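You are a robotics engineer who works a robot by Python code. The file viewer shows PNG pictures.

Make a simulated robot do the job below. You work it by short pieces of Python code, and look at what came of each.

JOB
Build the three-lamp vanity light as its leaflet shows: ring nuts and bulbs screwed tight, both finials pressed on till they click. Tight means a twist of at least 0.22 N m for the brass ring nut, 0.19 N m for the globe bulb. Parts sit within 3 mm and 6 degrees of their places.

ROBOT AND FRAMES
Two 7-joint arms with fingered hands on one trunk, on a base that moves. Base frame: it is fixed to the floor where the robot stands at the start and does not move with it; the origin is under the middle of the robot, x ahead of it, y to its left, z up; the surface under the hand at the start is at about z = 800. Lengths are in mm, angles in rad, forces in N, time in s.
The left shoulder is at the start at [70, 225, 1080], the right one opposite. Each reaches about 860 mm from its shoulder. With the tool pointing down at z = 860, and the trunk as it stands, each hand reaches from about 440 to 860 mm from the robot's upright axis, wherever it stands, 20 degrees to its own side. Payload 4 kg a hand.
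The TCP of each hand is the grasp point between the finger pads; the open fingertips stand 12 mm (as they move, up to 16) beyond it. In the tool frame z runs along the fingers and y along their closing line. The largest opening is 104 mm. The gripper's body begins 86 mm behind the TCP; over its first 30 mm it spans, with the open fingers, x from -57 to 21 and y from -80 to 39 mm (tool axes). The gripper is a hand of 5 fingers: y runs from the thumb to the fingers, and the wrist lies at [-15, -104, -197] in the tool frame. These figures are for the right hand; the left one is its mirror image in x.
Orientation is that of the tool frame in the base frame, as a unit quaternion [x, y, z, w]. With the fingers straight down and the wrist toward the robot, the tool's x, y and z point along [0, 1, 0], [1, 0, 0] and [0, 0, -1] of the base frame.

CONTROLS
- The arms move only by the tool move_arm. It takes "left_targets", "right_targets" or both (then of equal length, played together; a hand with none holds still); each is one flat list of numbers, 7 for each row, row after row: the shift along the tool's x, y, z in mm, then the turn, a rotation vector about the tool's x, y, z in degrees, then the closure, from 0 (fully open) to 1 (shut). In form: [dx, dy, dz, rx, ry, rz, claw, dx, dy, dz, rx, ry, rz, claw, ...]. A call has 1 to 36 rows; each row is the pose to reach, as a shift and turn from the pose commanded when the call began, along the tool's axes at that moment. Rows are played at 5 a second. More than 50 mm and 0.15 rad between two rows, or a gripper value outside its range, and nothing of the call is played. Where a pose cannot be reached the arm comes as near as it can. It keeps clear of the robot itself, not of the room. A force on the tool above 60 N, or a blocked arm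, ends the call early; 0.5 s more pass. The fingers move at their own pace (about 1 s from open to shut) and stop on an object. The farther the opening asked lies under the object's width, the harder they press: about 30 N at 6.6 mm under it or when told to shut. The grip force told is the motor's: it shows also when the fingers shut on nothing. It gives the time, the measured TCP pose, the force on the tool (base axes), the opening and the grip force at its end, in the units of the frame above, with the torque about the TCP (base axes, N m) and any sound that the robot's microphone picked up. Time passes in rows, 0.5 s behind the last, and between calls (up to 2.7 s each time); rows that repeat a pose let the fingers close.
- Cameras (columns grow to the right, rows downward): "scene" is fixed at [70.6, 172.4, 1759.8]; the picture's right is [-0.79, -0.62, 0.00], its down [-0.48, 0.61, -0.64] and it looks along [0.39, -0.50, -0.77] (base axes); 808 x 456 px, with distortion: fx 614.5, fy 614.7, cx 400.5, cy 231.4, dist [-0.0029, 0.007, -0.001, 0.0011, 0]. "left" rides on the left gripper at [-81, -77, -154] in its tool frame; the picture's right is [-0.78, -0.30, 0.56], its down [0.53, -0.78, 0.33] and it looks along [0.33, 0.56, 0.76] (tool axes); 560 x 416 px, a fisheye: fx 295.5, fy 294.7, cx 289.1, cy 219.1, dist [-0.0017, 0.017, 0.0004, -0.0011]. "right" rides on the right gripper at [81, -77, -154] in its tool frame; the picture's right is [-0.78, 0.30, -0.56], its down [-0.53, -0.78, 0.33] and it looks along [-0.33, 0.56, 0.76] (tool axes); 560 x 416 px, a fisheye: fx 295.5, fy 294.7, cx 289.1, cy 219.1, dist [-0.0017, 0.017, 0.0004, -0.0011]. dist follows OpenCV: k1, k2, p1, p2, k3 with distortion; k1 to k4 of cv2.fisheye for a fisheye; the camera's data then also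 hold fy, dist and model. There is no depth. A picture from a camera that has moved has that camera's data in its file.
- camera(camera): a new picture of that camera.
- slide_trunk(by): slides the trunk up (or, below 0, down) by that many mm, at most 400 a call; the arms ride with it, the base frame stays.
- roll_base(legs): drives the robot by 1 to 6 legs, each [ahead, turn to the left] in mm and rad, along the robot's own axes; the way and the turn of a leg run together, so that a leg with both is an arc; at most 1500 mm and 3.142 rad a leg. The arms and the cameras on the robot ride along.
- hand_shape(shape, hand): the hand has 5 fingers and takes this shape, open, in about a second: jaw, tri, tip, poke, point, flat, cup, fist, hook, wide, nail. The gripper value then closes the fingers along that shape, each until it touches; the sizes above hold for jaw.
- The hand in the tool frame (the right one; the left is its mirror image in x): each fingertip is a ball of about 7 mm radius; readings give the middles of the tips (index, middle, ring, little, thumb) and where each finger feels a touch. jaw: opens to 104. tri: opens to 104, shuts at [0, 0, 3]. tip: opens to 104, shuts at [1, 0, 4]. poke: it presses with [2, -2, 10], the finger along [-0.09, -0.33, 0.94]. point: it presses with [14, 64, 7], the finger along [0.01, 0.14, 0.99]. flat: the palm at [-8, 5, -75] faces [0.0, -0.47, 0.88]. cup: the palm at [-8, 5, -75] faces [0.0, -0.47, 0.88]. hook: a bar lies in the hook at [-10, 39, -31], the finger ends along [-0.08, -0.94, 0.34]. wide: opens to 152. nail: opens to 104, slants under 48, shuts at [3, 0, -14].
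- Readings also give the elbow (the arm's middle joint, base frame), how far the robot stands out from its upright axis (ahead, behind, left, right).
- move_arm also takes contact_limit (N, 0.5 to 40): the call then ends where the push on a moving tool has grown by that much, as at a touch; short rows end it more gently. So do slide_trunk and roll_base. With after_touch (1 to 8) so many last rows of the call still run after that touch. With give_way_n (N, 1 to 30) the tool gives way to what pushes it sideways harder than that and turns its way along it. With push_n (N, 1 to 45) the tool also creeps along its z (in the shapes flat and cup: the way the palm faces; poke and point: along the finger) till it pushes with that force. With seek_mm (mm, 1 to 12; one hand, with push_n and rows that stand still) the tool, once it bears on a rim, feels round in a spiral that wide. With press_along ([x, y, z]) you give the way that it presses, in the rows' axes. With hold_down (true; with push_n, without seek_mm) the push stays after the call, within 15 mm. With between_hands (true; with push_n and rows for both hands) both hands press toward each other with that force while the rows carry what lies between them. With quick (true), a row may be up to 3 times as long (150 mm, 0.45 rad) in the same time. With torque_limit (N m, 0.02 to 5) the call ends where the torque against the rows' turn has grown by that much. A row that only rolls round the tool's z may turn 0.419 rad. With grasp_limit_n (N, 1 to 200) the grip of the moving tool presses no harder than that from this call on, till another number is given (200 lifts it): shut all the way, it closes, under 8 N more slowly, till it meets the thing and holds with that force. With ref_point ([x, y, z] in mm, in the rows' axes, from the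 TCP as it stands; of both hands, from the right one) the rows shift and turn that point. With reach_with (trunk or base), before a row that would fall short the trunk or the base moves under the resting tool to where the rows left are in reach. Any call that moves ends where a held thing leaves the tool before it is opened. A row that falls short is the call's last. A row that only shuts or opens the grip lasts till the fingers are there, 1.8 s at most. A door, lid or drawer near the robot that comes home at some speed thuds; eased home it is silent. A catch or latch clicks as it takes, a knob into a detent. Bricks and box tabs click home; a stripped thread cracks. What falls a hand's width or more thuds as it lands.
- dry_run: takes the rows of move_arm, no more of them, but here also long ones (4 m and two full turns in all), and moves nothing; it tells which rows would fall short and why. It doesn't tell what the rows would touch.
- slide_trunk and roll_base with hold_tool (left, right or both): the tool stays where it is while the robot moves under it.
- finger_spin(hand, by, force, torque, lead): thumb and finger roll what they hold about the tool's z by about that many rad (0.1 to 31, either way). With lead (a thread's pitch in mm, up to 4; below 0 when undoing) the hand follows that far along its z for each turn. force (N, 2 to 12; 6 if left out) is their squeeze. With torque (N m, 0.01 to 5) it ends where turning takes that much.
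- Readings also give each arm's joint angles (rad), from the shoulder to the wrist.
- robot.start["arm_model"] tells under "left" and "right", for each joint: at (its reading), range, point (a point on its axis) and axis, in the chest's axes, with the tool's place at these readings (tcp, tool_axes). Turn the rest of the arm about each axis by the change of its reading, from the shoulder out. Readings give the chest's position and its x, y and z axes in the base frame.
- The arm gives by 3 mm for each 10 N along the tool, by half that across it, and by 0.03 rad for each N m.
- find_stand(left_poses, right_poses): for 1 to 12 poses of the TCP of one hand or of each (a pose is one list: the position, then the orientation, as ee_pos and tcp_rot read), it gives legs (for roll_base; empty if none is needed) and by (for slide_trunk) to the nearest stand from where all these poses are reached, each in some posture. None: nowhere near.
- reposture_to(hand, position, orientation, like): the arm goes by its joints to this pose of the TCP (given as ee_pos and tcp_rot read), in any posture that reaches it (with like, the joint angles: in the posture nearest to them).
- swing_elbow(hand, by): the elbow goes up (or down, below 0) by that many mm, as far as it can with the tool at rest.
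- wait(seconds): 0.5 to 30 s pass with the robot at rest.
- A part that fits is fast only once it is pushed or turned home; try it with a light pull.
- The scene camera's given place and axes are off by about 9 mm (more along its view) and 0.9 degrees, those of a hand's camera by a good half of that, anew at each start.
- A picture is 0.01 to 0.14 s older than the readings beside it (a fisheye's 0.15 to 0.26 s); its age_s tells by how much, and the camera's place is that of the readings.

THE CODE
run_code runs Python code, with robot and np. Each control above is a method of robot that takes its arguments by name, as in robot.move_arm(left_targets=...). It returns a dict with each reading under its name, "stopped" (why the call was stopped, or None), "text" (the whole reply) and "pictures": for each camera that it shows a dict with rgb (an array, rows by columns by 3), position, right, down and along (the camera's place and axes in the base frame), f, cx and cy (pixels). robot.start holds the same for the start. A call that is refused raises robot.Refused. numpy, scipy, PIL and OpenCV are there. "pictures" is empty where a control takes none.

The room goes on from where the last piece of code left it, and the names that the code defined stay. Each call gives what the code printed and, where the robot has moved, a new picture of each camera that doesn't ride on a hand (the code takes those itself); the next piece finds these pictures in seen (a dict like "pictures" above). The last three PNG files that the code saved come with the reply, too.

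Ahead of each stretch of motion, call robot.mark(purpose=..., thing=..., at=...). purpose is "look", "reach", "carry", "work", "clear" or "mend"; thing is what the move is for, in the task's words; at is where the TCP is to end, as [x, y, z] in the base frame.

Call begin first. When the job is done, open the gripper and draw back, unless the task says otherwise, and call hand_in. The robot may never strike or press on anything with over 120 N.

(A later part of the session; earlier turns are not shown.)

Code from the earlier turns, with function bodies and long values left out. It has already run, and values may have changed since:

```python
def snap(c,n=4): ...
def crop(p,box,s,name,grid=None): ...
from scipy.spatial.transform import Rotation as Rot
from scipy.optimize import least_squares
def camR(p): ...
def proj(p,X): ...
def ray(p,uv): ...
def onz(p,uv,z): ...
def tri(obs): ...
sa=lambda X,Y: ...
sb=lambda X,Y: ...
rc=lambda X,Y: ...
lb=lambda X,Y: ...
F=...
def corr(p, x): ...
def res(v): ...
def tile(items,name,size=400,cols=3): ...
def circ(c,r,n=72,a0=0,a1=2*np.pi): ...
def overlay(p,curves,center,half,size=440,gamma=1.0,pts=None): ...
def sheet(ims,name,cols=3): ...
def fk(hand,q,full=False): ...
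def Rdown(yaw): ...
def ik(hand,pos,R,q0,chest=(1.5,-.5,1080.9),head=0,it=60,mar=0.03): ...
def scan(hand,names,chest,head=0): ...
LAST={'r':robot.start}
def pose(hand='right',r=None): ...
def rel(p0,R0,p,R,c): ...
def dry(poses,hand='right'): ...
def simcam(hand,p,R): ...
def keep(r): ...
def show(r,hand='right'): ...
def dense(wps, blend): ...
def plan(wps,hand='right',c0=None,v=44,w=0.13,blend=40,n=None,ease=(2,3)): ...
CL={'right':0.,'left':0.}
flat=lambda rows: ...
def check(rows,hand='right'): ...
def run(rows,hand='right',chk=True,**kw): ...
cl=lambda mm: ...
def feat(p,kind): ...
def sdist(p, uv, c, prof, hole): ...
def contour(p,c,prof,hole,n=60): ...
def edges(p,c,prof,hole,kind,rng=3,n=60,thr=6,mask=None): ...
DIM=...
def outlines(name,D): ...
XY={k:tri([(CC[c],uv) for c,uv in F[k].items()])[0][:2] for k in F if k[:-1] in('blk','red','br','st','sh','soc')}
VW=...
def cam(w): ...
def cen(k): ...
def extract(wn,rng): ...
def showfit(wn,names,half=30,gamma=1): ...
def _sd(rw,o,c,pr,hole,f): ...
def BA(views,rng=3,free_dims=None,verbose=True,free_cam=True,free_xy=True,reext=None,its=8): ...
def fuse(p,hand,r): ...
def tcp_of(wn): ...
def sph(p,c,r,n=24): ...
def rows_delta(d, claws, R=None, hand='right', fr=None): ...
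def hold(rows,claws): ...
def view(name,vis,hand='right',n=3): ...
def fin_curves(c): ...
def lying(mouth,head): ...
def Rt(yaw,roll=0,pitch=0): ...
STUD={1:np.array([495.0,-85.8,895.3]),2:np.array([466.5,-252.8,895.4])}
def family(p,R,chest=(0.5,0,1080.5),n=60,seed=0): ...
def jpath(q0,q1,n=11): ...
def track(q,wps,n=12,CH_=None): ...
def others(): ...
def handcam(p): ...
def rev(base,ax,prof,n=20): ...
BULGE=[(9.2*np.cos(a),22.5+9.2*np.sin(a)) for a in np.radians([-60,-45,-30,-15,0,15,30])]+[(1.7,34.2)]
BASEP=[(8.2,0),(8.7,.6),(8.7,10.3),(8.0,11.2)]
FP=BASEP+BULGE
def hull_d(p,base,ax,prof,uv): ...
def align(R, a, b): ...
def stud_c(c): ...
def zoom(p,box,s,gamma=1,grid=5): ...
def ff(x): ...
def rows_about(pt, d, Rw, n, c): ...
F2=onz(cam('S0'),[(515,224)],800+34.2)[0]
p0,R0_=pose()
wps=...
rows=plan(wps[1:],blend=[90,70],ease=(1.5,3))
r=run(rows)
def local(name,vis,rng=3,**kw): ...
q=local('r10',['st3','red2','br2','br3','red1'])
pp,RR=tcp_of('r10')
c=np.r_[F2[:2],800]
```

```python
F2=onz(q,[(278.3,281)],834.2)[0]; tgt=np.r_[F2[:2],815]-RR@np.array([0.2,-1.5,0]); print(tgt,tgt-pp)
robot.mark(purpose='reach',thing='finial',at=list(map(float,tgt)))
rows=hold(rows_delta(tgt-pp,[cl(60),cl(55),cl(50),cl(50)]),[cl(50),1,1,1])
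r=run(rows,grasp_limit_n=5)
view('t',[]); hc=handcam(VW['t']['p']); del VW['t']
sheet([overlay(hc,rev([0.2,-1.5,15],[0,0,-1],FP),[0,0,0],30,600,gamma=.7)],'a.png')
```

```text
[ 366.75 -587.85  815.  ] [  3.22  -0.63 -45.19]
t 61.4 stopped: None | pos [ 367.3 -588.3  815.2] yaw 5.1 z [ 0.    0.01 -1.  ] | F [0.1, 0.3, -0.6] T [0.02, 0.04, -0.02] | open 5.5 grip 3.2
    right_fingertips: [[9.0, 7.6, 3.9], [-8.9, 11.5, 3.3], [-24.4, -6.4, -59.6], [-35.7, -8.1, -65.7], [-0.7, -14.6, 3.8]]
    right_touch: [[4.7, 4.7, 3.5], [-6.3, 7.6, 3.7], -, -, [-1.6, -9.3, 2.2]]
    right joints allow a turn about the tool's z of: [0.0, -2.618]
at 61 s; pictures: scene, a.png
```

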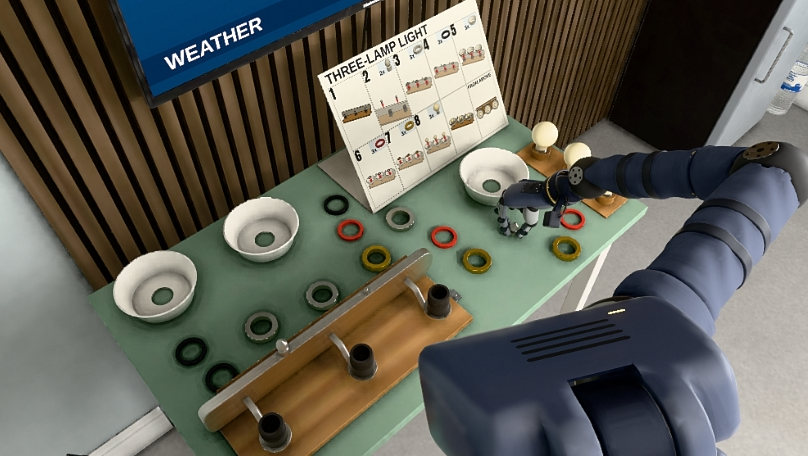

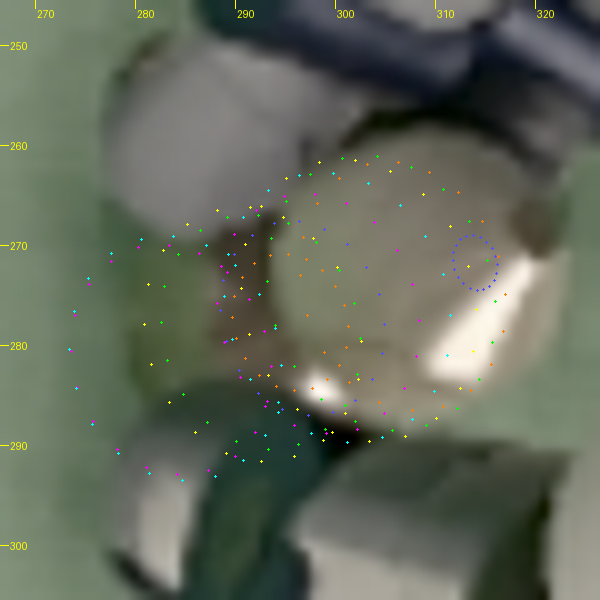

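```python
tgt=STUD[2]+[0,0,22]-Rdown(5)@np.array([-2.2,-0.4,0])
robot.mark(purpose='carry',thing='finial',at=list(map(float,tgt)))
wps=[((372,-575,925),5,1),((462,-275,950),5,1),(tgt,5,1)]
rows=plan(wps,blend=[70,25],v=36); r=run(rows); print(r['right_joint angles'],r['right_elbow'])
```

```text
t 65.0 stopped: None | pos [ 468.  -248.2  919.5] yaw 5.1 z [-0.  0. -1.] | F [-0.1, 0.1, -0.5] T [0.0, -0.03, -0.01] | open 7.3 grip 3.6
    right_fingertips: [[9.2, 7.1, 4.2], [-8.9, 11.5, 3.3], [-25.8, -6.0, -62.1], [-37.6, -7.5, -68.0], [0.0, -15.2, 2.1]]
    right_touch: [[5.0, 3.9, 4.4], [-6.2, 6.8, 3.0], -, -, [0.0, -9.4, 3.2]]
    right joints allow a turn about the tool's z of: [1.92, -3.84]
[0.492, 0.988, -0.504, 2.281, 0.747, -1.487, 0.77] [174.9, -493.6, 1011.9]
at 65 s; pictures: scene
```

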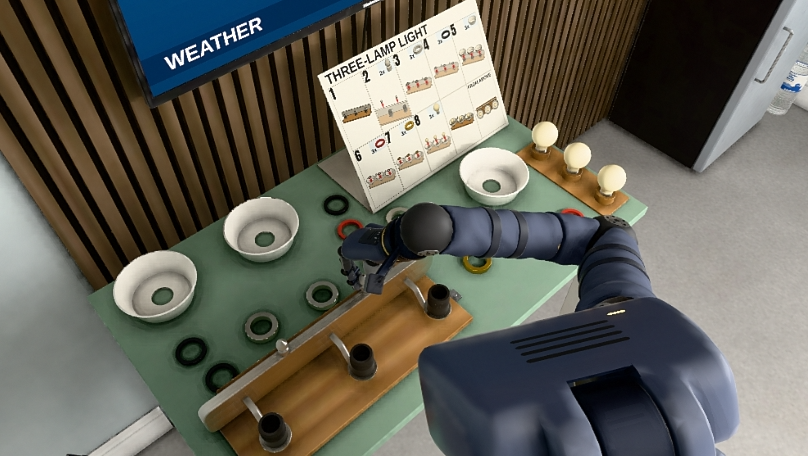

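```python
q=local('r11',['st1','st2','blk1','sh1','soc2'])
view('l3',['sh1','blk1','red1','soc1'],'left'); BA(['l3'],2,free_dims=[],verbose=False,free_cam=False,free_xy=False); LV='l3'
qs,ql=others(); pp,RR=tcp_of('r11'); print(pp)
mw=pp+RR@np.array([-2.2,-0.4,13.5])
cv=rev(mw,[0,0,1],[FP[1],FP[2],FP[8],FP[-1]])+stud_c(STUD[2])
sheet([overlay(q_,c_,STUD[2]+[0,0,15],h,440,gamma=.8) for c_ in (cv,[]) for q_,h in((q,36),(qs,18),(ql,18))],'a.png')
zoom(q,(262,250,330,302),16,gamma=.7).save('b.png')
```

```text
r11 [-0.11 -0.03  0.09] [0.19 0.92 0.99] [('st1', 34), ('st1', 40), ('st2', 26), ('st2', 36), ('blk1', 40), ('blk1', 39), ('sh1', 23), ('sh1', 17), ('soc2', 39)]
[ 467.15 -249.44  918.3 ]
at 65 s; pictures: a.png, b.png
```

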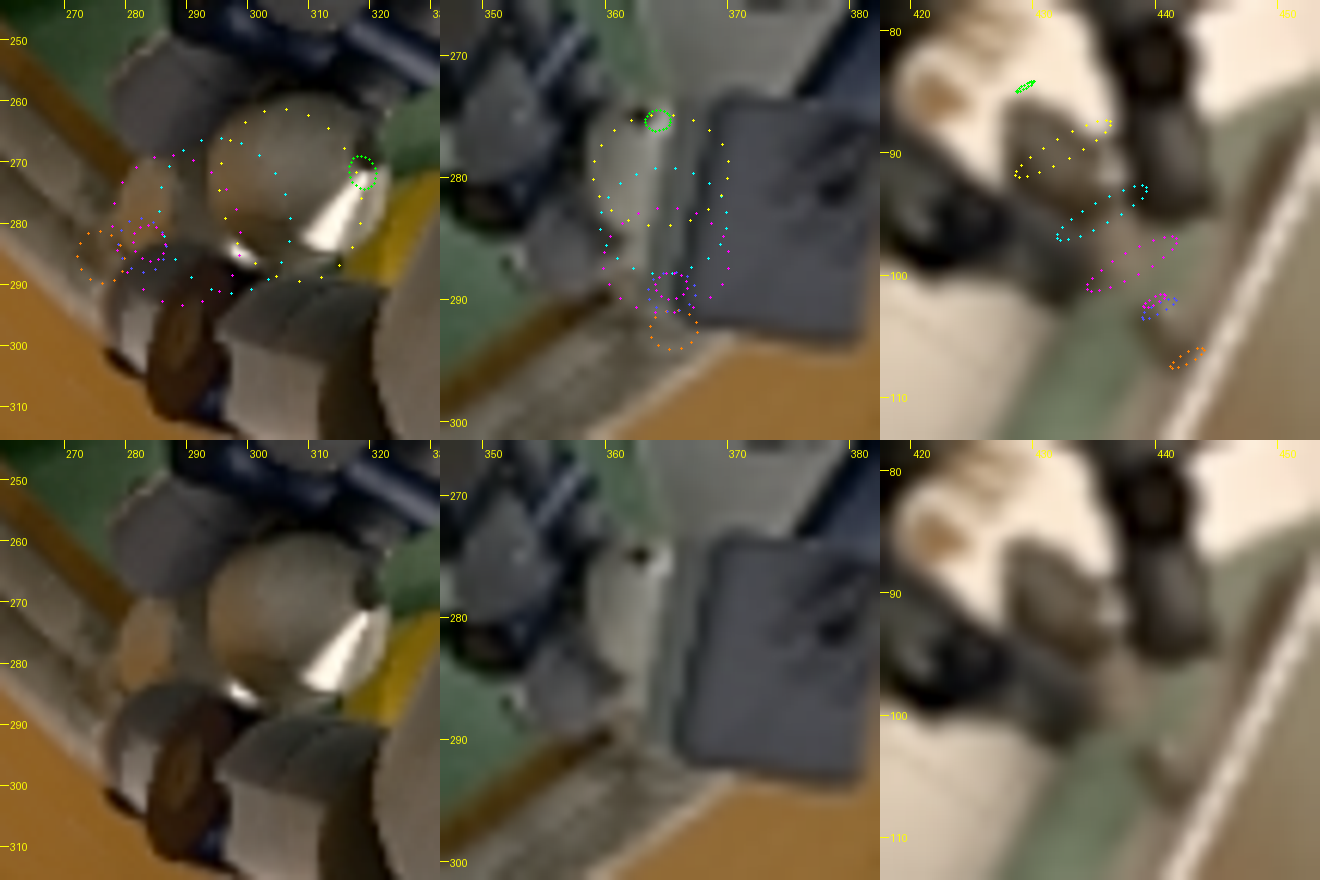

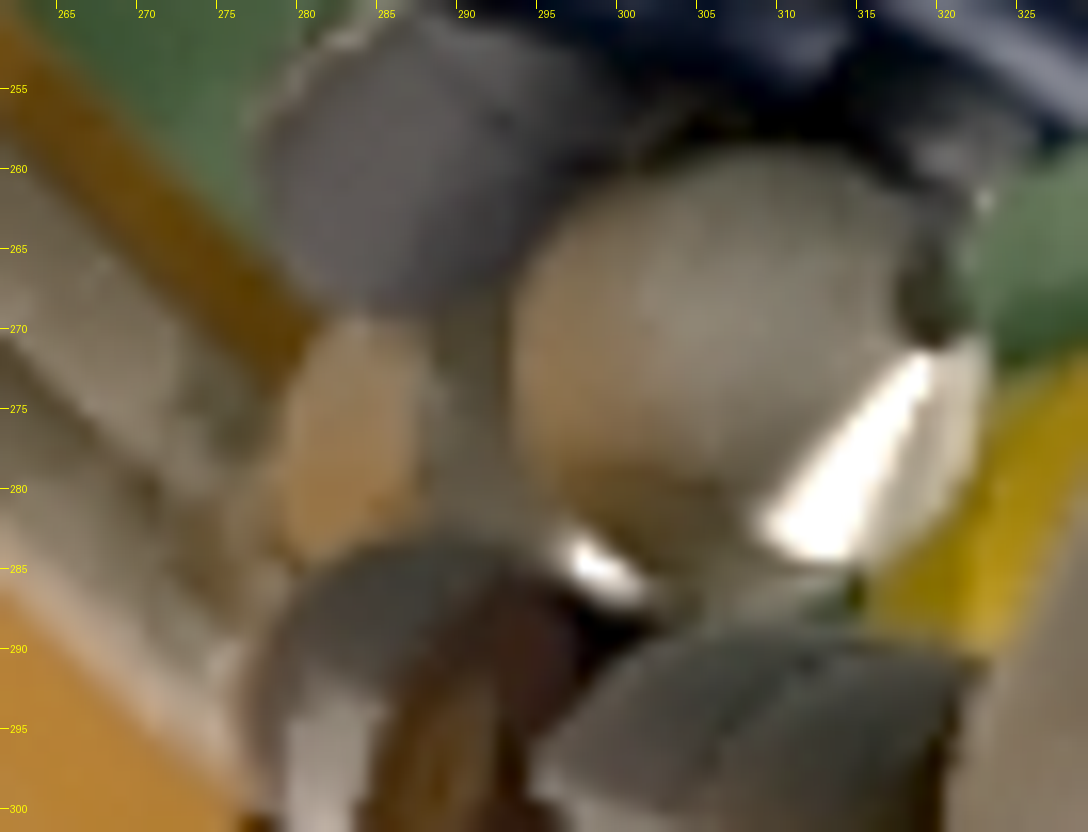

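```python
obh=[(q,BULGE,[(293.5,272),(296,264),(302,259.8),(310,258.3),(316,260),(323.4,274),(321.8,281),(315,286),(296,282)],.5),(q,BASEP,[(279,277),(280.3,271),(279.3,283)],.5)]
ob=[(qs,BULGE,[(358.5,279.5)],.5),(ql,BULGE,[(427.6,88),(429,85.4),(433,86.2),(428,92)],.7)]
tch=np.array([[4.85,4.3,4],[-6.25,7.2,3.3],[-.8,-9.35,2.7]])@RR.T+pp
def ff(x):
    ax=np.array([x[3],x[4],1]); ax/=np.linalg.norm(ax); r=[]
    for p_,pr,uv,sg in ob: r+=list(hull_d(p_,x[:3],ax,pr,uv)/sg)
    for p_,pr,uv,sg in obh: r+=list(hull_d(p_,x[:3]+x[5:8],ax,pr,uv)/sg)
    r+=list((proj(qs,x[:3]+34.2*ax)[0]-(362.8,275))/.4)+list((proj(q,x[:3]+x[5:8]+34.2*ax)[0]-(319.7,268.3))/.4)+list(x[5:8]/1.0)
    for t_ in tch:
        w=t_-x[:3]-x[5:8]; r.append((np.linalg.norm(w-ax*(w@ax))-8.7)/.9)
    return r
o=least_squares(ff,np.r_[mw,0,0,0,0,0]); print(o.x,np.round(o.fun,1)); print(np.sqrt(np.diag(np.linalg.inv(o.jac.T@o.jac))))
mw=o.x[:3]; aw=np.array([o.x[3],o.x[4],1]); aw/=np.linalg.norm(aw); print(mw-STUD[2],mw+o.x[5:8]-STUD[2],np.degrees(aw[:2]),RR.T@(mw+o.x[5:8]-pp))
print(onz(q,[(275.8,284.8)],888),proj(q,STUD[2]-[0,0,10]))
cv=rev(mw,aw,[FP[1],FP[2],FP[8],FP[-1]])+stud_c(STUD[2])
sheet([overlay(q_,cv,STUD[2]+[0,0,15],h,440,gamma=.8) for q_,h in((q,36),(qs,18),(ql,18))],'a.png')
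```

```text
[ 467.27 -250.94  905.75    0.03    0.02   -0.56    0.11    1.38] [-0.9 -0.3 -1.5 -1.1 -0.1  0.5  1.4  0.1  0.5  0.9  1.3  2.4  0.6  1.5 -0.6  1.4  0.   0.7  0.4  0.4  0.3 -0.6  0.1  1.4 -1.2  0.4  0.4]
[0.7  0.71 0.83 0.02 0.01 0.57 0.62 0.73]
[0.36 1.5  7.67] [-0.2   1.62  9.05] [1.74 1.24] [-1.34 -0.5  11.17]
[[ 466.91 -251.55  888.  ]] [[276.78 285.42]]
at 65 s; pictures: a.png
```

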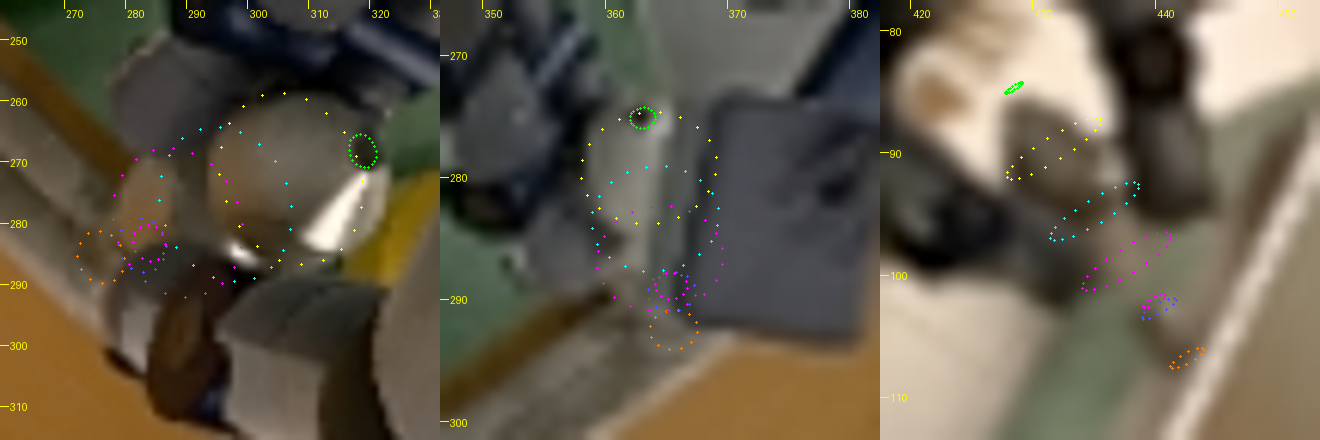

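```python
robot.mark(purpose='carry',thing='finial',at=[467,-250.7,903])
Rn=pose()[1]
rows=[list(Rn.T@np.array([-0.1,-1.3,-z]))+[0,0,0,1] for z in (2,4.5,6.5,8,9.3,10.6,12,13.5,15,16)]
r=run(rows,contact_limit=2)
view('t',[]); q=cam('t'); del VW['t']; qs,ql=others()
sheet([overlay(q_,stud_c(STUD[2]),STUD[2]+[0,0,6],h,440,gamma=.8) for q_,h in((q,32),(qs,16),(ql,16))],'a.png')
```

```text
t 67.3 stopped: None | pos [ 466.5 -250.1  902.9] yaw 5.1 z [-0.  0. -1.] | F [-0.3, -0.2, 0.1] T [0.03, 0.0, 0.0] | open 7.3 grip 3.7
    right_fingertips: [[10.0, 7.8, 4.6], [-7.9, 11.1, 3.9], [-24.9, -4.8, -62.2], [-37.6, -7.5, -68.0], [0.2, -14.0, 2.9]]
    right_touch: [[5.6, 5.1, 3.7], [-4.5, 7.5, 2.7], -, -, [-0.4, -8.0, 2.1]]
    right joints allow a turn about the tool's z of: [0.698, -3.84]
at 67 s; pictures: scene, a.png
```

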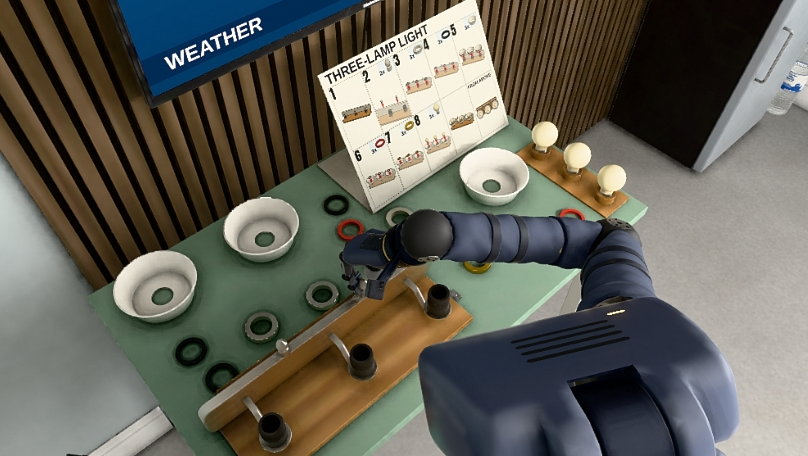

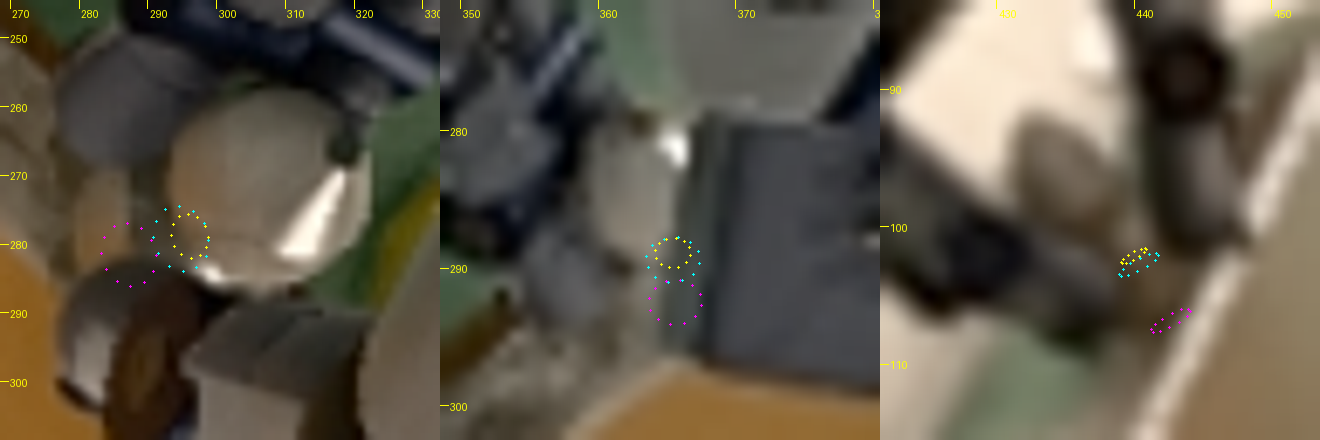

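```python
robot.mark(purpose='work',thing='finial',at=[466.5,-250.1,899])
rows=[list(Rn.T@np.array([0,0,-z]))+[0,0,0,1] for z in (0.5,1.5,2.5,3.5,4.5,5.5,6.5,7)]
r=run(rows,contact_limit=14,grasp_limit_n=10)
view('t',[]); q=cam('t'); del VW['t']; qs,ql=others()
sheet([overlay(q_,stud_c(STUD[2]),STUD[2]+[0,0,6],h,440,gamma=.8) for q_,h in((q,32),(qs,16),(ql,16))],'a.png')
```

```text
t 69.2 stopped: None | pos [ 468.4 -250.1  899.5] yaw 5.1 z [ 0.  0. -1.] | F [-0.7, 0.5, 9.7] T [0.09, -0.06, -0.01] | open 4.7 grip 9.6
    right_fingertips: [[8.6, 6.6, 3.7], [-8.6, 9.5, 4.5], [-24.6, -3.8, -65.5], [-37.0, -4.7, -70.6], [0.2, -14.0, 2.9]]
    right_touch: [[5.0, 5.6, 8.3], [-5.6, 5.8, 3.1], -, -, [-0.2, -8.5, 2.4]]
    right joints allow a turn about the tool's z of: [0.698, -3.84]
    heard: snap
at 69 s; pictures: scene, a.png
```

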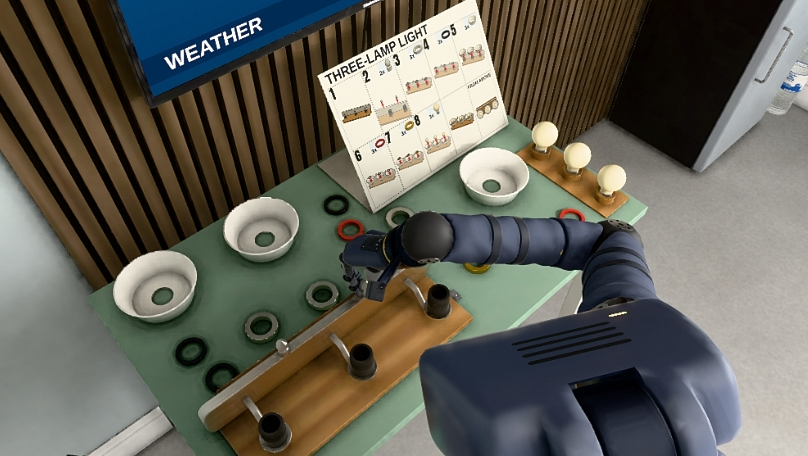

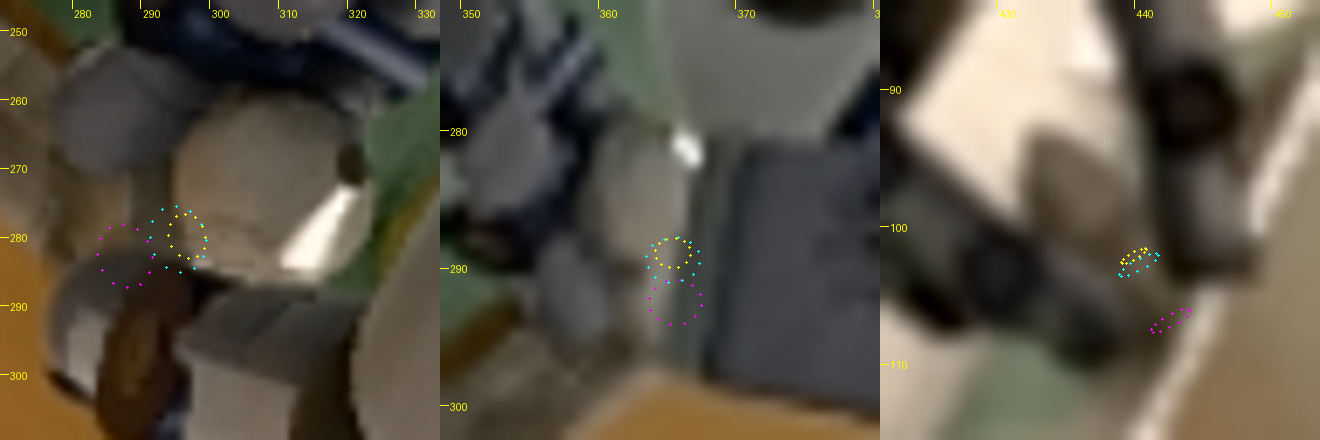

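```python
robot.mark(purpose='work',thing='finial',at=[467,-250.1,901])
rows=[list(Rn.T@np.array([0,0,z]))+[0,0,0,1] for z in (2.5,4.5,6,6,6)]
r=run(rows); print(r.get('right_mean force'))
ims=[]
for wn,k,h in (('r1','soc3',55),('r2','soc3',55),('r3','soc3',55),('l1','soc1',40),('r5','soc2',50),('r10','soc3',55)):
    c=np.r_[XY[k],0]; q=cam(wn)
    ims.append(overlay(q,[circ(c+[0,0,904.4],17.3,36),circ(c+[0,0,857],18,36),circ(c+[0,0,857],24.5,36),circ(c+[0,0,880],18,36)],c+[0,0,872],h,440,gamma=.55))
sheet(ims,'a.png')
```

```text
t 70.3 stopped: None | pos [ 466.6 -250.3  902.1] yaw 5.1 z [-0.01 -0.   -1.  ] | F [-1.3, 0.0, -1.7] T [0.0, -0.02, -0.03] | open 6.2 grip 8.0
    right_fingertips: [[9.0, 6.9, 4.2], [-9.7, 11.2, 3.5], [-24.6, -3.8, -65.5], [-37.0, -4.7, -70.6], [0.2, -14.0, 2.9]]
    right_touch: [[5.4, 4.9, 4.1], [-5.8, 6.8, 2.8], -, -, [0.8, -9.4, 1.5]]
    right joints allow a turn about the tool's z of: [0.698, -3.84]
[-1.26, -0.4, -0.59]
at 70 s; pictures: scene, a.png
```

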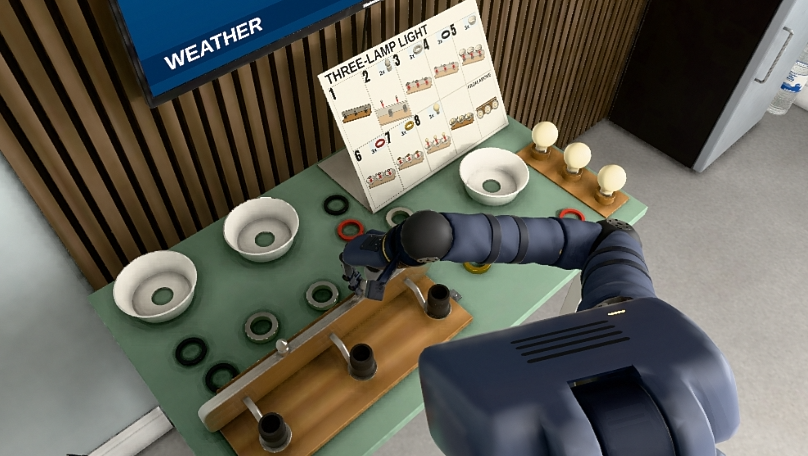

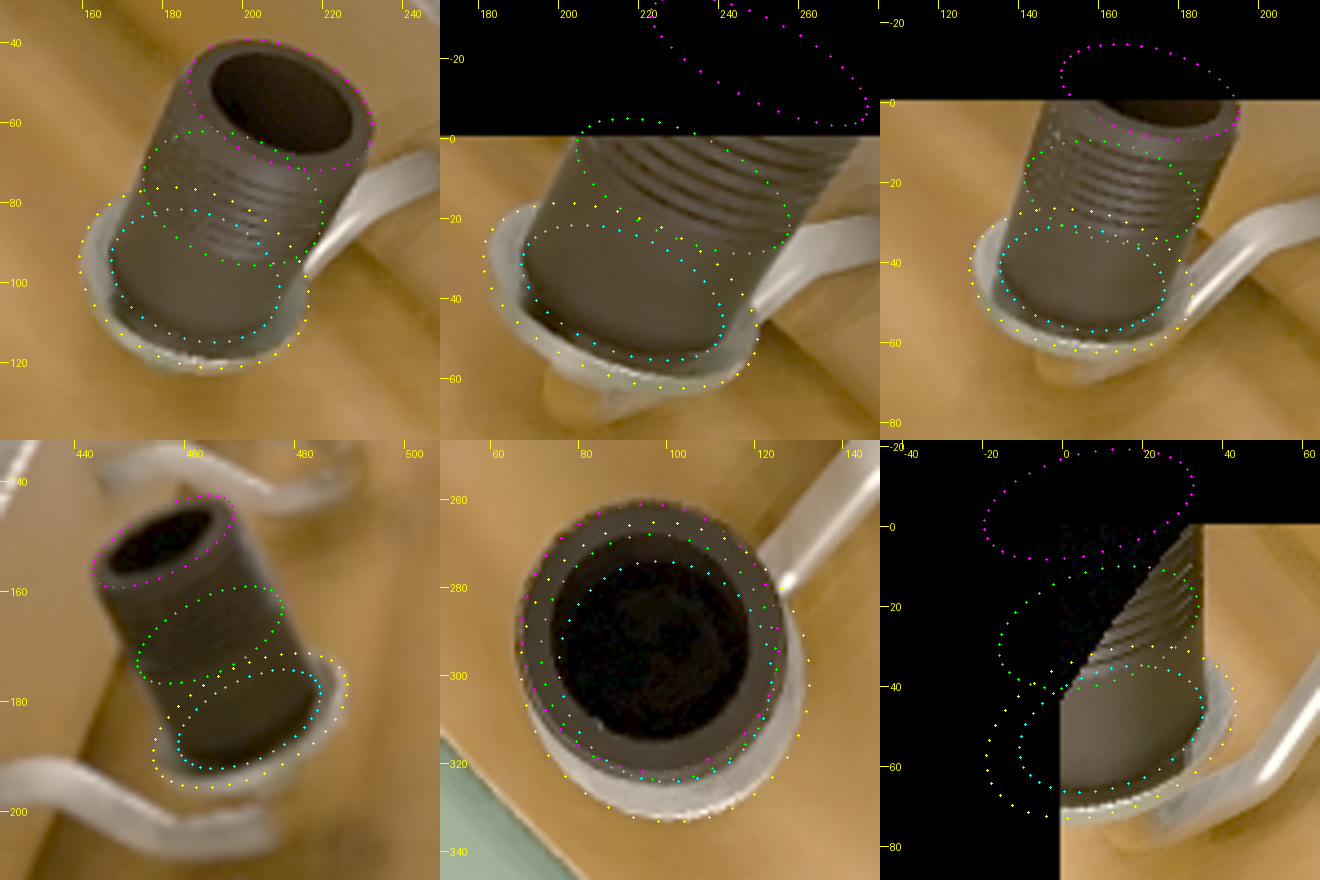

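```python
rows=[list(Rn.T@np.array([0.5,0,z]))+[0,0,0,1] for z in (1.5,2.2,2.2,2.2)]
r=run(rows); print(r.get('right_mean force'))
```

```text
t 71.1 stopped: None | pos [ 468.3 -250.8  902.5] yaw 5.0 z [-0.01 -0.   -1.  ] | F [-2.0, -0.9, -4.8] T [0.02, -0.02, -0.02] | open 5.5 grip 10.8
    right_fingertips: [[8.8, 6.1, 4.0], [-9.8, 9.3, 4.0], [-24.6, -3.8, -65.5], [-37.0, -4.7, -70.6], [0.2, -14.0, 2.9]]
    right_touch: [[6.8, 3.3, 3.5], [-7.3, 7.3, 2.9], -, -, [0.0, -8.7, 1.9]]
    right joints allow a turn about the tool's z of: [0.698, -3.84]
[-2.4, -0.55, -4.46]
at 71 s; pictures: scene
```

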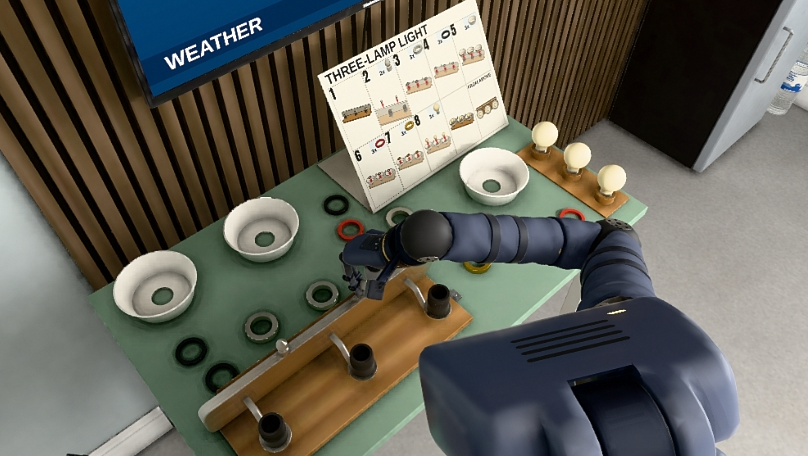

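```python
O2=np.r_[XY['soc2'],0]; vv=np.r_[XY['soc1']-XY['soc3'],0]; vv/=np.linalg.norm(vv); uu=np.array([vv[1],-vv[0],0]); print(np.degrees(np.arctan2(uu[1],uu[0])))
def uvz(P): P=np.atleast_2d(P)-O2; return np.c_[P@uu,P@vv,P[:,2]]
def sbox(Q,lo,hi):
    d=np.maximum(np.array(lo)-Q,Q-np.array(hi)); return np.linalg.norm(np.maximum(d,0),axis=1)+np.minimum(d.max(1),0)
def scyl(P,c,r,z0,z1):
    d=np.c_[np.hypot(P[:,0]-c[0],P[:,1]-c[1])-r,np.maximum(z0-P[:,2],P[:,2]-z1)]; return np.linalg.norm(np.maximum(d,0),axis=1)+np.minimum(d.max(1),0)
def sshade(P,c,z0):
    Q=np.c_[np.hypot(P[:,0]-c[0],P[:,1]-c[1]),P[:,2]-z0]; out=[]
    for a,b in (((21,2),(53,2)),((53,2),(71.5,45))):
        a=np.array(a,float);b=np.array(b,float); t=np.clip((Q-a)@(b-a)/((b-a)@(b-a)),0,1); out.append(np.linalg.norm(Q-a-t[:,None]*(b-a),axis=1)-2)
    return np.min(out,0)
LB=uvz(tri([(cam('S0'),F['leafbl']['s']),(cam('R0'),F['leafbl']['r'])])[0])[0]; LT=uvz(tri([(cam('S0'),F['leaftl']['s']),(cam('R0'),F['leaftl']['r'])])[0])[0]; print(LB,LT)
def sleaf(P):
    Q=uvz(P); e=np.array([LT[0]-LB[0],LT[2]-LB[2]]); L=np.linalg.norm(e); e/=L
    a=(Q[:,0]-LB[0])*e[0]+(Q[:,2]-LB[2])*e[1]; n=-(Q[:,0]-LB[0])*e[1]+(Q[:,2]-LB[2])*e[0]
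    v0=max(LB[1],LT[1])
    d1=sbox(np.c_[a,n,Q[:,1]],(0,-4,v0-430),(L,0,v0)); d2=sbox(np.c_[a,n,Q[:,1]],(0,-200,v0-400),(L,0,v0-30))
    return np.minimum(d1,d2)
SH={'sh1':(XY['sh1'].copy(),800),'sh2':(np.array([744,-263.]),800),'sh3':(XY['sh3'].copy(),800)}
BULB={'b1':(np.array([425,-835.]),853),'b2':(np.array([357,-823.]),853),'b3':(np.array([288,-811.]),853)}
def obstacles(P):
    Q=uvz(P); o={'bar':np.minimum(sbox(Q,(80,-240,815),(98,240,888)),sbox(Q,(96,-205,800),(116,205,867))),'board':sbox(Q,(-45,-205,800),(130,205,813)),'leaf':sleaf(P),'wall':505-Q[:,0]}
    for i in (1,2,3): o[f'soc{i}']=np.minimum(scyl(P,XY[f'soc{i}'],18,850,904.5),scyl(P,XY[f'soc{i}'],24,850,858))
    for i in (1,2): o[f'fin{i}']=scyl(P,STUD[i],9.3,888,923)
    for k,(c,z) in SH.items(): o[k]=sshade(P,c,z)
    for k,(c,z) in BULB.items(): o[k]=np.linalg.norm(P-np.r_[c,z],axis=1)-30
    return o
def handsph(w,held=None):
    S=[]
    for x in (9,-9): S+=[(x,w/2+7,3.5,8),(x,min(w*.35+26,62),-20,10),(x,min(30+w*.25,58),-42,11),(x,34,-65,11),(x,26,-88,14)]
    S+=[(-25,14,-44,11),(-25,-6,-55,9),(-42,12,-50,11),(-44,25,-80,14),(0,-w/2-7,3,9),(0,-w*.35-21,-25,11),(2,-45,-60,20),(0,-55,-95,25)]
    S+=[(x,y,-101,15) for x in (-42,-18,6) for y in (-65,-35,-5,24)]+[(-15,-104,-197,48),(-15,-68,-150,44),(86,-86,-166,32)]
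    if held: S+=held
    return np.array(S,float)
def ringsph(R,z,r=6): return [((R-r)*np.cos(a),(R-r)*np.sin(a),z,r) for a in np.linspace(0,2*np.pi,12,endpoint=False)]
def clearance(rows,held=None,wmin=0,lim=25):
    p0,R0_=pose(); best={}; rows=np.vstack([np.r_[np.zeros(6),rows[0][6]],rows])
    for i in range(1,len(rows)):
        for u in (.33,.67,1):
            rw=rows[i-1]*(1-u)+rows[i]*u
            p=p0+R0_@rw[:3]; R=R0_@Rot.from_rotvec(np.radians(rw[3:6])).as_matrix(); S=handsph(max(104*(1-rw[6]),wmin),held)
            for k,d in obstacles(S[:,:3]@R.T+p).items():
                d=d-S[:,3]; j=d.argmin()
                if d[j]<best.get(k,(lim,))[0]: best[k]=(round(d[j],1),i,S[j,:3].round().tolist())
    return best
def over(k,z,R,off=(0,0)): R=Rdown(R) if np.isscalar(R) else R; return np.r_[XY[k],z]-R@np.array([off[0],off[1],0])
p0,R0_=pose()
tgt=over('st2',818,70)
wps=[(p0+[0,0,42],5,cl(50)),(tgt+[0,0,118],62,cl(78)),(tgt,70,cl(78))]
rows=plan(wps,c0=cl(45),blend=[18,45]); rows=np.vstack([list(R0_.T@np.array([0,0,-2.]))+[0,0,0,cl(45)],rows]); print(len(rows),check(rows),clearance(rows))
```

```text
-9.456909726198175
[ 274.15 -255.5   802.99] [ 421.57 -254.42 1065.74]
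14 (True, 'every row is in reach') {'bar': (np.float64(11.3), 1, [0.0, -30.0, 3.0]), 'fin2': (np.float64(6.1), 6, [0.0, -38.0, 3.0])}
at 71 s; pictures: scene
```

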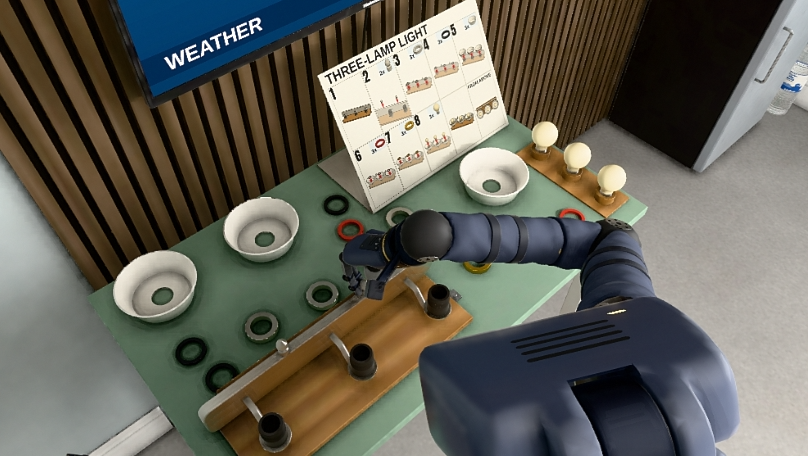

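```python
fl=lambda p:[round(float(x),1) for x in p]
def go(wps,held=None,wmin=0,minclear=3,ignore=(),kw={},**pk):
    rows=plan(wps,**pk); c=clearance(rows,held,wmin); print(len(rows),'rows; clearance',{k:(float(a[0]),a[1],a[2]) for k,a in c.items()})
    bad=[k for k,a in c.items() if a[0]<minclear and k not in ignore]
    if bad: raise RuntimeError(f'too close: {bad}')
    r=run(rows,**kw); print('   q',r['right_joint angles'],'elbow',r['right_elbow']); return r
def release(thing,w,up,first=(0,0,0),n=3):
    p0,R0_=pose(); robot.mark(purpose='clear',thing=thing,at=fl(p0+[0,0,up]))
    rows=[list(R0_.T@np.array(first,float))+[0,0,0,cl(w)]]
    u=(np.arange(n)+1)/n
    rows+=[list(R0_.T@(np.array(first)+np.array([0,0,up*f_])))+[0,0,0,cl(w)] for f_ in u*u*(3-2*u)]
    return run(rows)
def touchdown(push=2,n=3):
    return run([[0,0,0,0,0,0,CL['right']]]*n,push_n=push,press_along=[float(x) for x in pose()[1].T@np.array([0,0,-1.])])
release('finial',50,48,first=(0,0,-2))
robot.mark(purpose='reach',thing='steel ring',at=fl(over('st2',812,70)))
tgt=over('st2',817,70)
go([(tgt+[0,0,135],62,cl(78)),(tgt,70,cl(78))],blend=[50])
r=touchdown(2,3)
view('t',[]); q=cam('t'); pp,RR=tcp_of('t'); del VW['t']
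c=cen('st2'); sheet([overlay(q,[circ(c+[0,0,11.6],28.9),circ(c+[0,0,11.6],19.2)],c,75,700,gamma=.7)],'a.png')
```

```text
t 72.4 stopped: None | pos [ 466.3 -249.8  950.3] yaw 5.1 z [-0. -0. -1.] | F [1.2, -0.1, 0.5] T [-0.01, 0.0, 0.02] | open 45.4 grip 0.0
    right_fingertips: [[8.5, 30.7, 3.9], [-9.2, 30.7, 2.9], [-25.1, -7.9, -59.5], [-36.3, -7.6, -65.0], [0.1, -33.1, 2.4]]
    right joints allow a turn about the tool's z of: [1.92, -3.84]
13 rows; clearance {'fin2': (15.8, 3, [0.0, -36.0, 3.0])}
t 75.5 stopped: None | pos [ 562.4 -236.6  814.9] yaw 69.6 z [-0. -0. -1.] | F [0.5, 0.1, -0.6] T [0.01, -0.02, 0.03] | open 79.8 grip 0.0
    right_fingertips: [[8.6, 45.8, 3.7], [-8.0, 45.6, 4.6], [-25.6, -7.2, -54.5], [-36.1, -7.9, -62.3], [-0.1, -47.4, 2.8]]
    right joints allow a turn about the tool's z of: [2.967, -2.269]
   q [0.689, 0.717, -0.623, 1.435, 1.407, -1.292, -0.892] elbow [246.0, -433.3, 982.1]
t 76.4 stopped: None | pos [ 562.5 -236.   813.2] yaw 69.6 z [-0. -0. -1.] | F [0.2, -0.6, 0.0] T [-0.02, 0.0, 0.02] | open 79.8 grip 0.0
    right_fingertips: [[8.6, 45.8, 3.7], [-8.0, 45.6, 4.6], [-25.6, -7.2, -54.5], [-36.1, -7.9, -62.3], [-0.1, -47.4, 2.8]]
    right joints allow a turn about the tool's z of: [2.967, -2.269]
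at 76 s; pictures: scene, a.png
```

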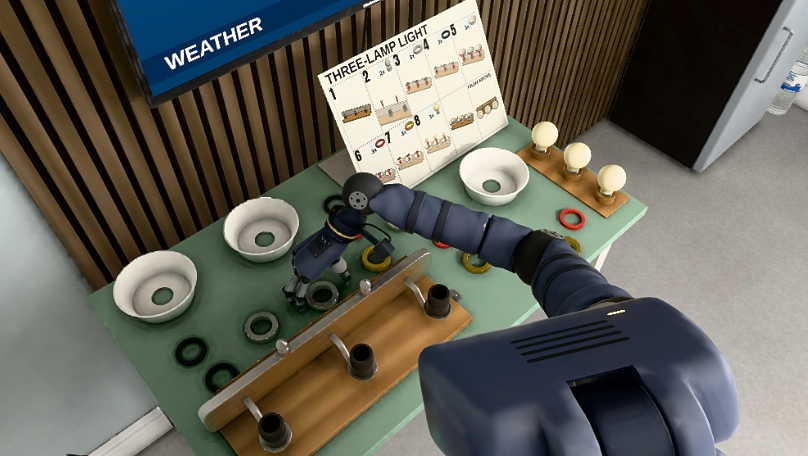

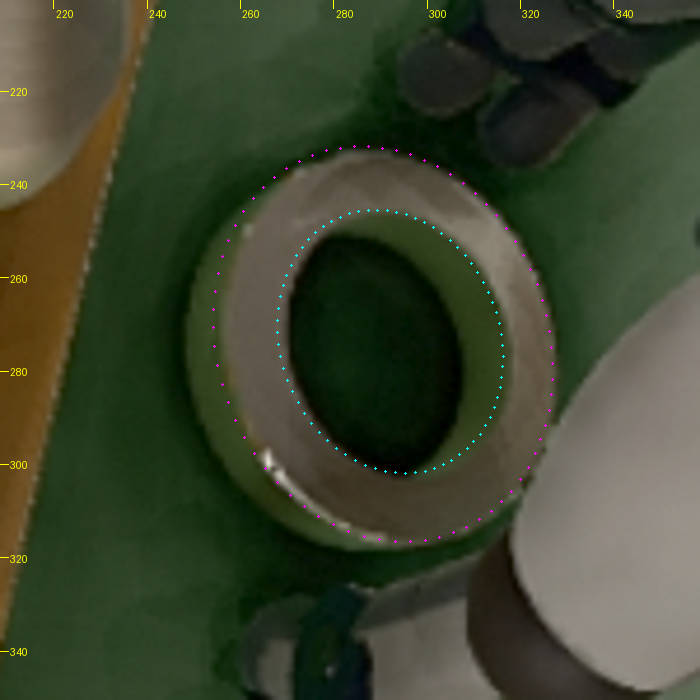

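```python
robot.mark(purpose='reach',thing='steel ring',at=[560.6,-235,812.7])
r=run(hold([[1.8,0.5,0.5,0,0,0,cl(76)]],[1,1,1]),grasp_limit_n=7)
```

```text
t 78.7 stopped: None | pos [ 560.  -235.3  813.2] yaw 69.6 z [-0. -0. -1.] | F [0.7, -0.1, 0.2] T [0.02, -0.01, -0.01] | open 53.6 grip 7.0
    right_fingertips: [[8.4, 28.6, 4.0], [-9.1, 31.2, 2.6], [-25.2, -7.4, -56.7], [-36.1, -7.9, -62.3], [-0.1, -39.2, 3.3]]
    right_touch: [[8.3, 22.6, 4.0], [-7.3, 24.3, 3.3], -, -, [0.2, -32.1, 3.2]]
    right joints allow a turn about the tool's z of: [2.967, -2.269]
at 79 s; pictures: scene
```

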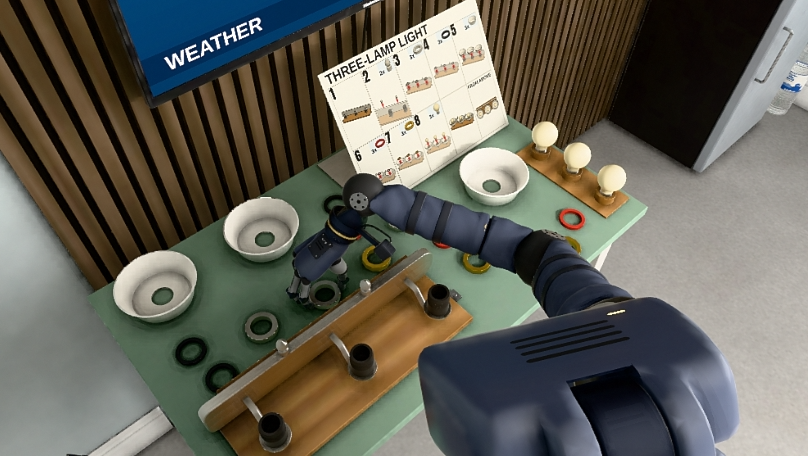

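```python
CMD={'p':np.array([560.6,-235.2,813.0]),'R':pose()[1],'P':np.eye(3)*.5}
def cmd_update(r,rows=None,loose=None):
    pm,Rm=pose('right',r)
    if rows is not None and r['stopped'] is None:
        rw=np.array(rows)[-1]; CMD['p']=CMD['p']+CMD['R']@rw[:3]; CMD['R']=CMD['R']@Rot.from_rotvec(np.radians(rw[3:6])).as_matrix()
        CMD['P']=CMD['P']+np.eye(3)*(.03+(np.linalg.norm(rw[:3])*.001)**2)
    elif loose is None: CMD['P']=CMD['P']+np.eye(3)*25; CMD['R']=Rm
    if loose is not None: CMD['P']=CMD['P']+np.outer(loose,loose)*1e4
    Fm=np.array(r['right_force']); z=pm-(Fm*np.array([.2,.2,.3]) if np.linalg.norm(Fm)>2 else 0)
    K=CMD['P']@np.linalg.inv(CMD['P']+np.eye(3)*(1.3**2+.02*Fm@Fm)); CMD['p']=CMD['p']+K@(z-CMD['p']); CMD['P']=(np.eye(3)-K)@CMD['P']
    CMD['R']=Rot.from_matrix([CMD['R'],Rm]).mean(weights=[.7,.3]).as_matrix()
meas=pose
def pose(hand='right',r=None):
    if r is None and hand=='right': return CMD['p'].copy(),CMD['R'].copy()
    return meas(hand,r)
def run(rows,hand='right',chk=True,**kw):
    rows=np.array(rows,float)
    if chk:
        ok,t=check(rows,hand)
        if not ok: raise RuntimeError(t)
    r=keep(robot.move_arm(**{f'{hand}_targets':flat(rows)},**kw)); CL[hand]=float(rows[-1][6])
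    if hand=='right':
        loose=None
        if 'push_n' in kw: loose=CMD['R']@np.array(kw.get('press_along',[0,0,1.]))
        elif r['stopped'] and "on the row's line" in r['stopped']:
            # straight last stretch: keep the sideways part of the rows
            d=rows[-1,:3]-rows[len(rows)//2,:3]; loose=CMD['R']@d/np.linalg.norm(d); r=dict(r); st=r['stopped']; r['stopped']=None; cmd_update(r,rows,loose); r['stopped']=st; show(r,hand); return r
        cmd_update(r,rows,loose)
    show(r,hand); return r
tgt=over('soc2',947,70,(-1,-3.7))
robot.mark(purpose='carry',thing='steel ring',at=fl(tgt))
p0,_=pose()
r=go([(np.r_[p0[:2],965],70,1),(tgt+[12,-5,20],70,1),(tgt,70,1)],held=ringsph(29,7),wmin=55,blend=[55,20],v=40)
print(pose()[0])
```

```text
11 rows; clearance {'board': (20.7, 1, [23.0, 0.0, 7.0])}
t 81.3 stopped: None | pos [ 391.5 -152.1  946.1] yaw 70.4 z [ 0. -0. -1.] | F [0.0, -0.1, 0.1] T [0.02, 0.01, 0.0] | open 50.0 grip 7.5
    right_fingertips: [[9.1, 28.0, 4.2], [-8.7, 28.7, 4.0], [-24.4, -5.4, -66.3], [-36.8, -5.8, -70.7], [-0.1, -37.3, 3.2]]
    right_touch: [[7.7, 23.3, 4.1], [-6.5, 23.4, 3.8], -, -, [0.3, -33.1, 2.7]]
    right joints allow a turn about the tool's z of: [0.698, -3.316]
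   q [0.618, 0.92, -0.538, 2.286, 1.4, -1.403, -0.201] elbow [204.8, -480.9, 1011.2]
[ 392.34 -150.85  946.77]
at 81 s; pictures: scene
```

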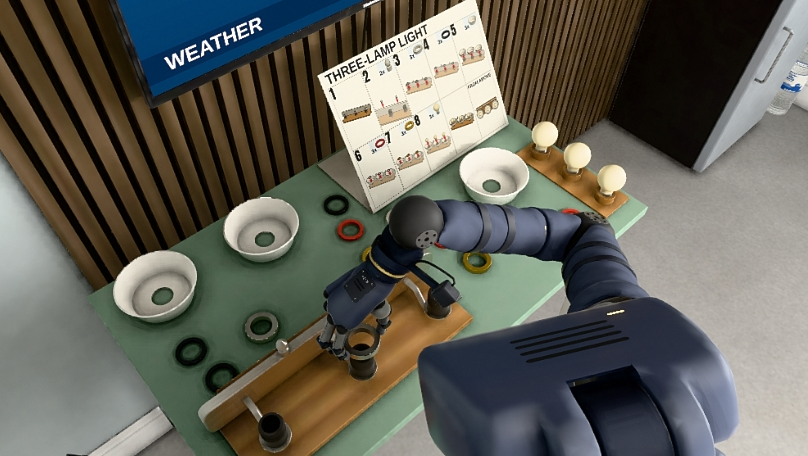

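```python
q=local('r12',['soc2','soc1','blk1','st1','sh1'])
pp,RR=tcp_of('r12'); print(pp)
crop(q,(0,0,560,416),2,'b.png',20)
c=pp+RR@np.array([-1,-3.7,1.4]); s_=np.r_[XY['soc2'],DIM['socz']]
sheet([overlay(q,[circ(c,28.9),circ(c,19.2),circ(s_,13.3),circ(s_,17.3)],c-[0,0,15],80,900,gamma=.6)],'a.png')
```

```text
r12 [ 0.01  0.28 -0.01] [ 1.3  0.  -0.2] [('soc1', 31), ('blk1', 18), ('blk1', 37)]
[ 393.4  -151.35  947.92]
at 81 s; pictures: b.png, a.png
```

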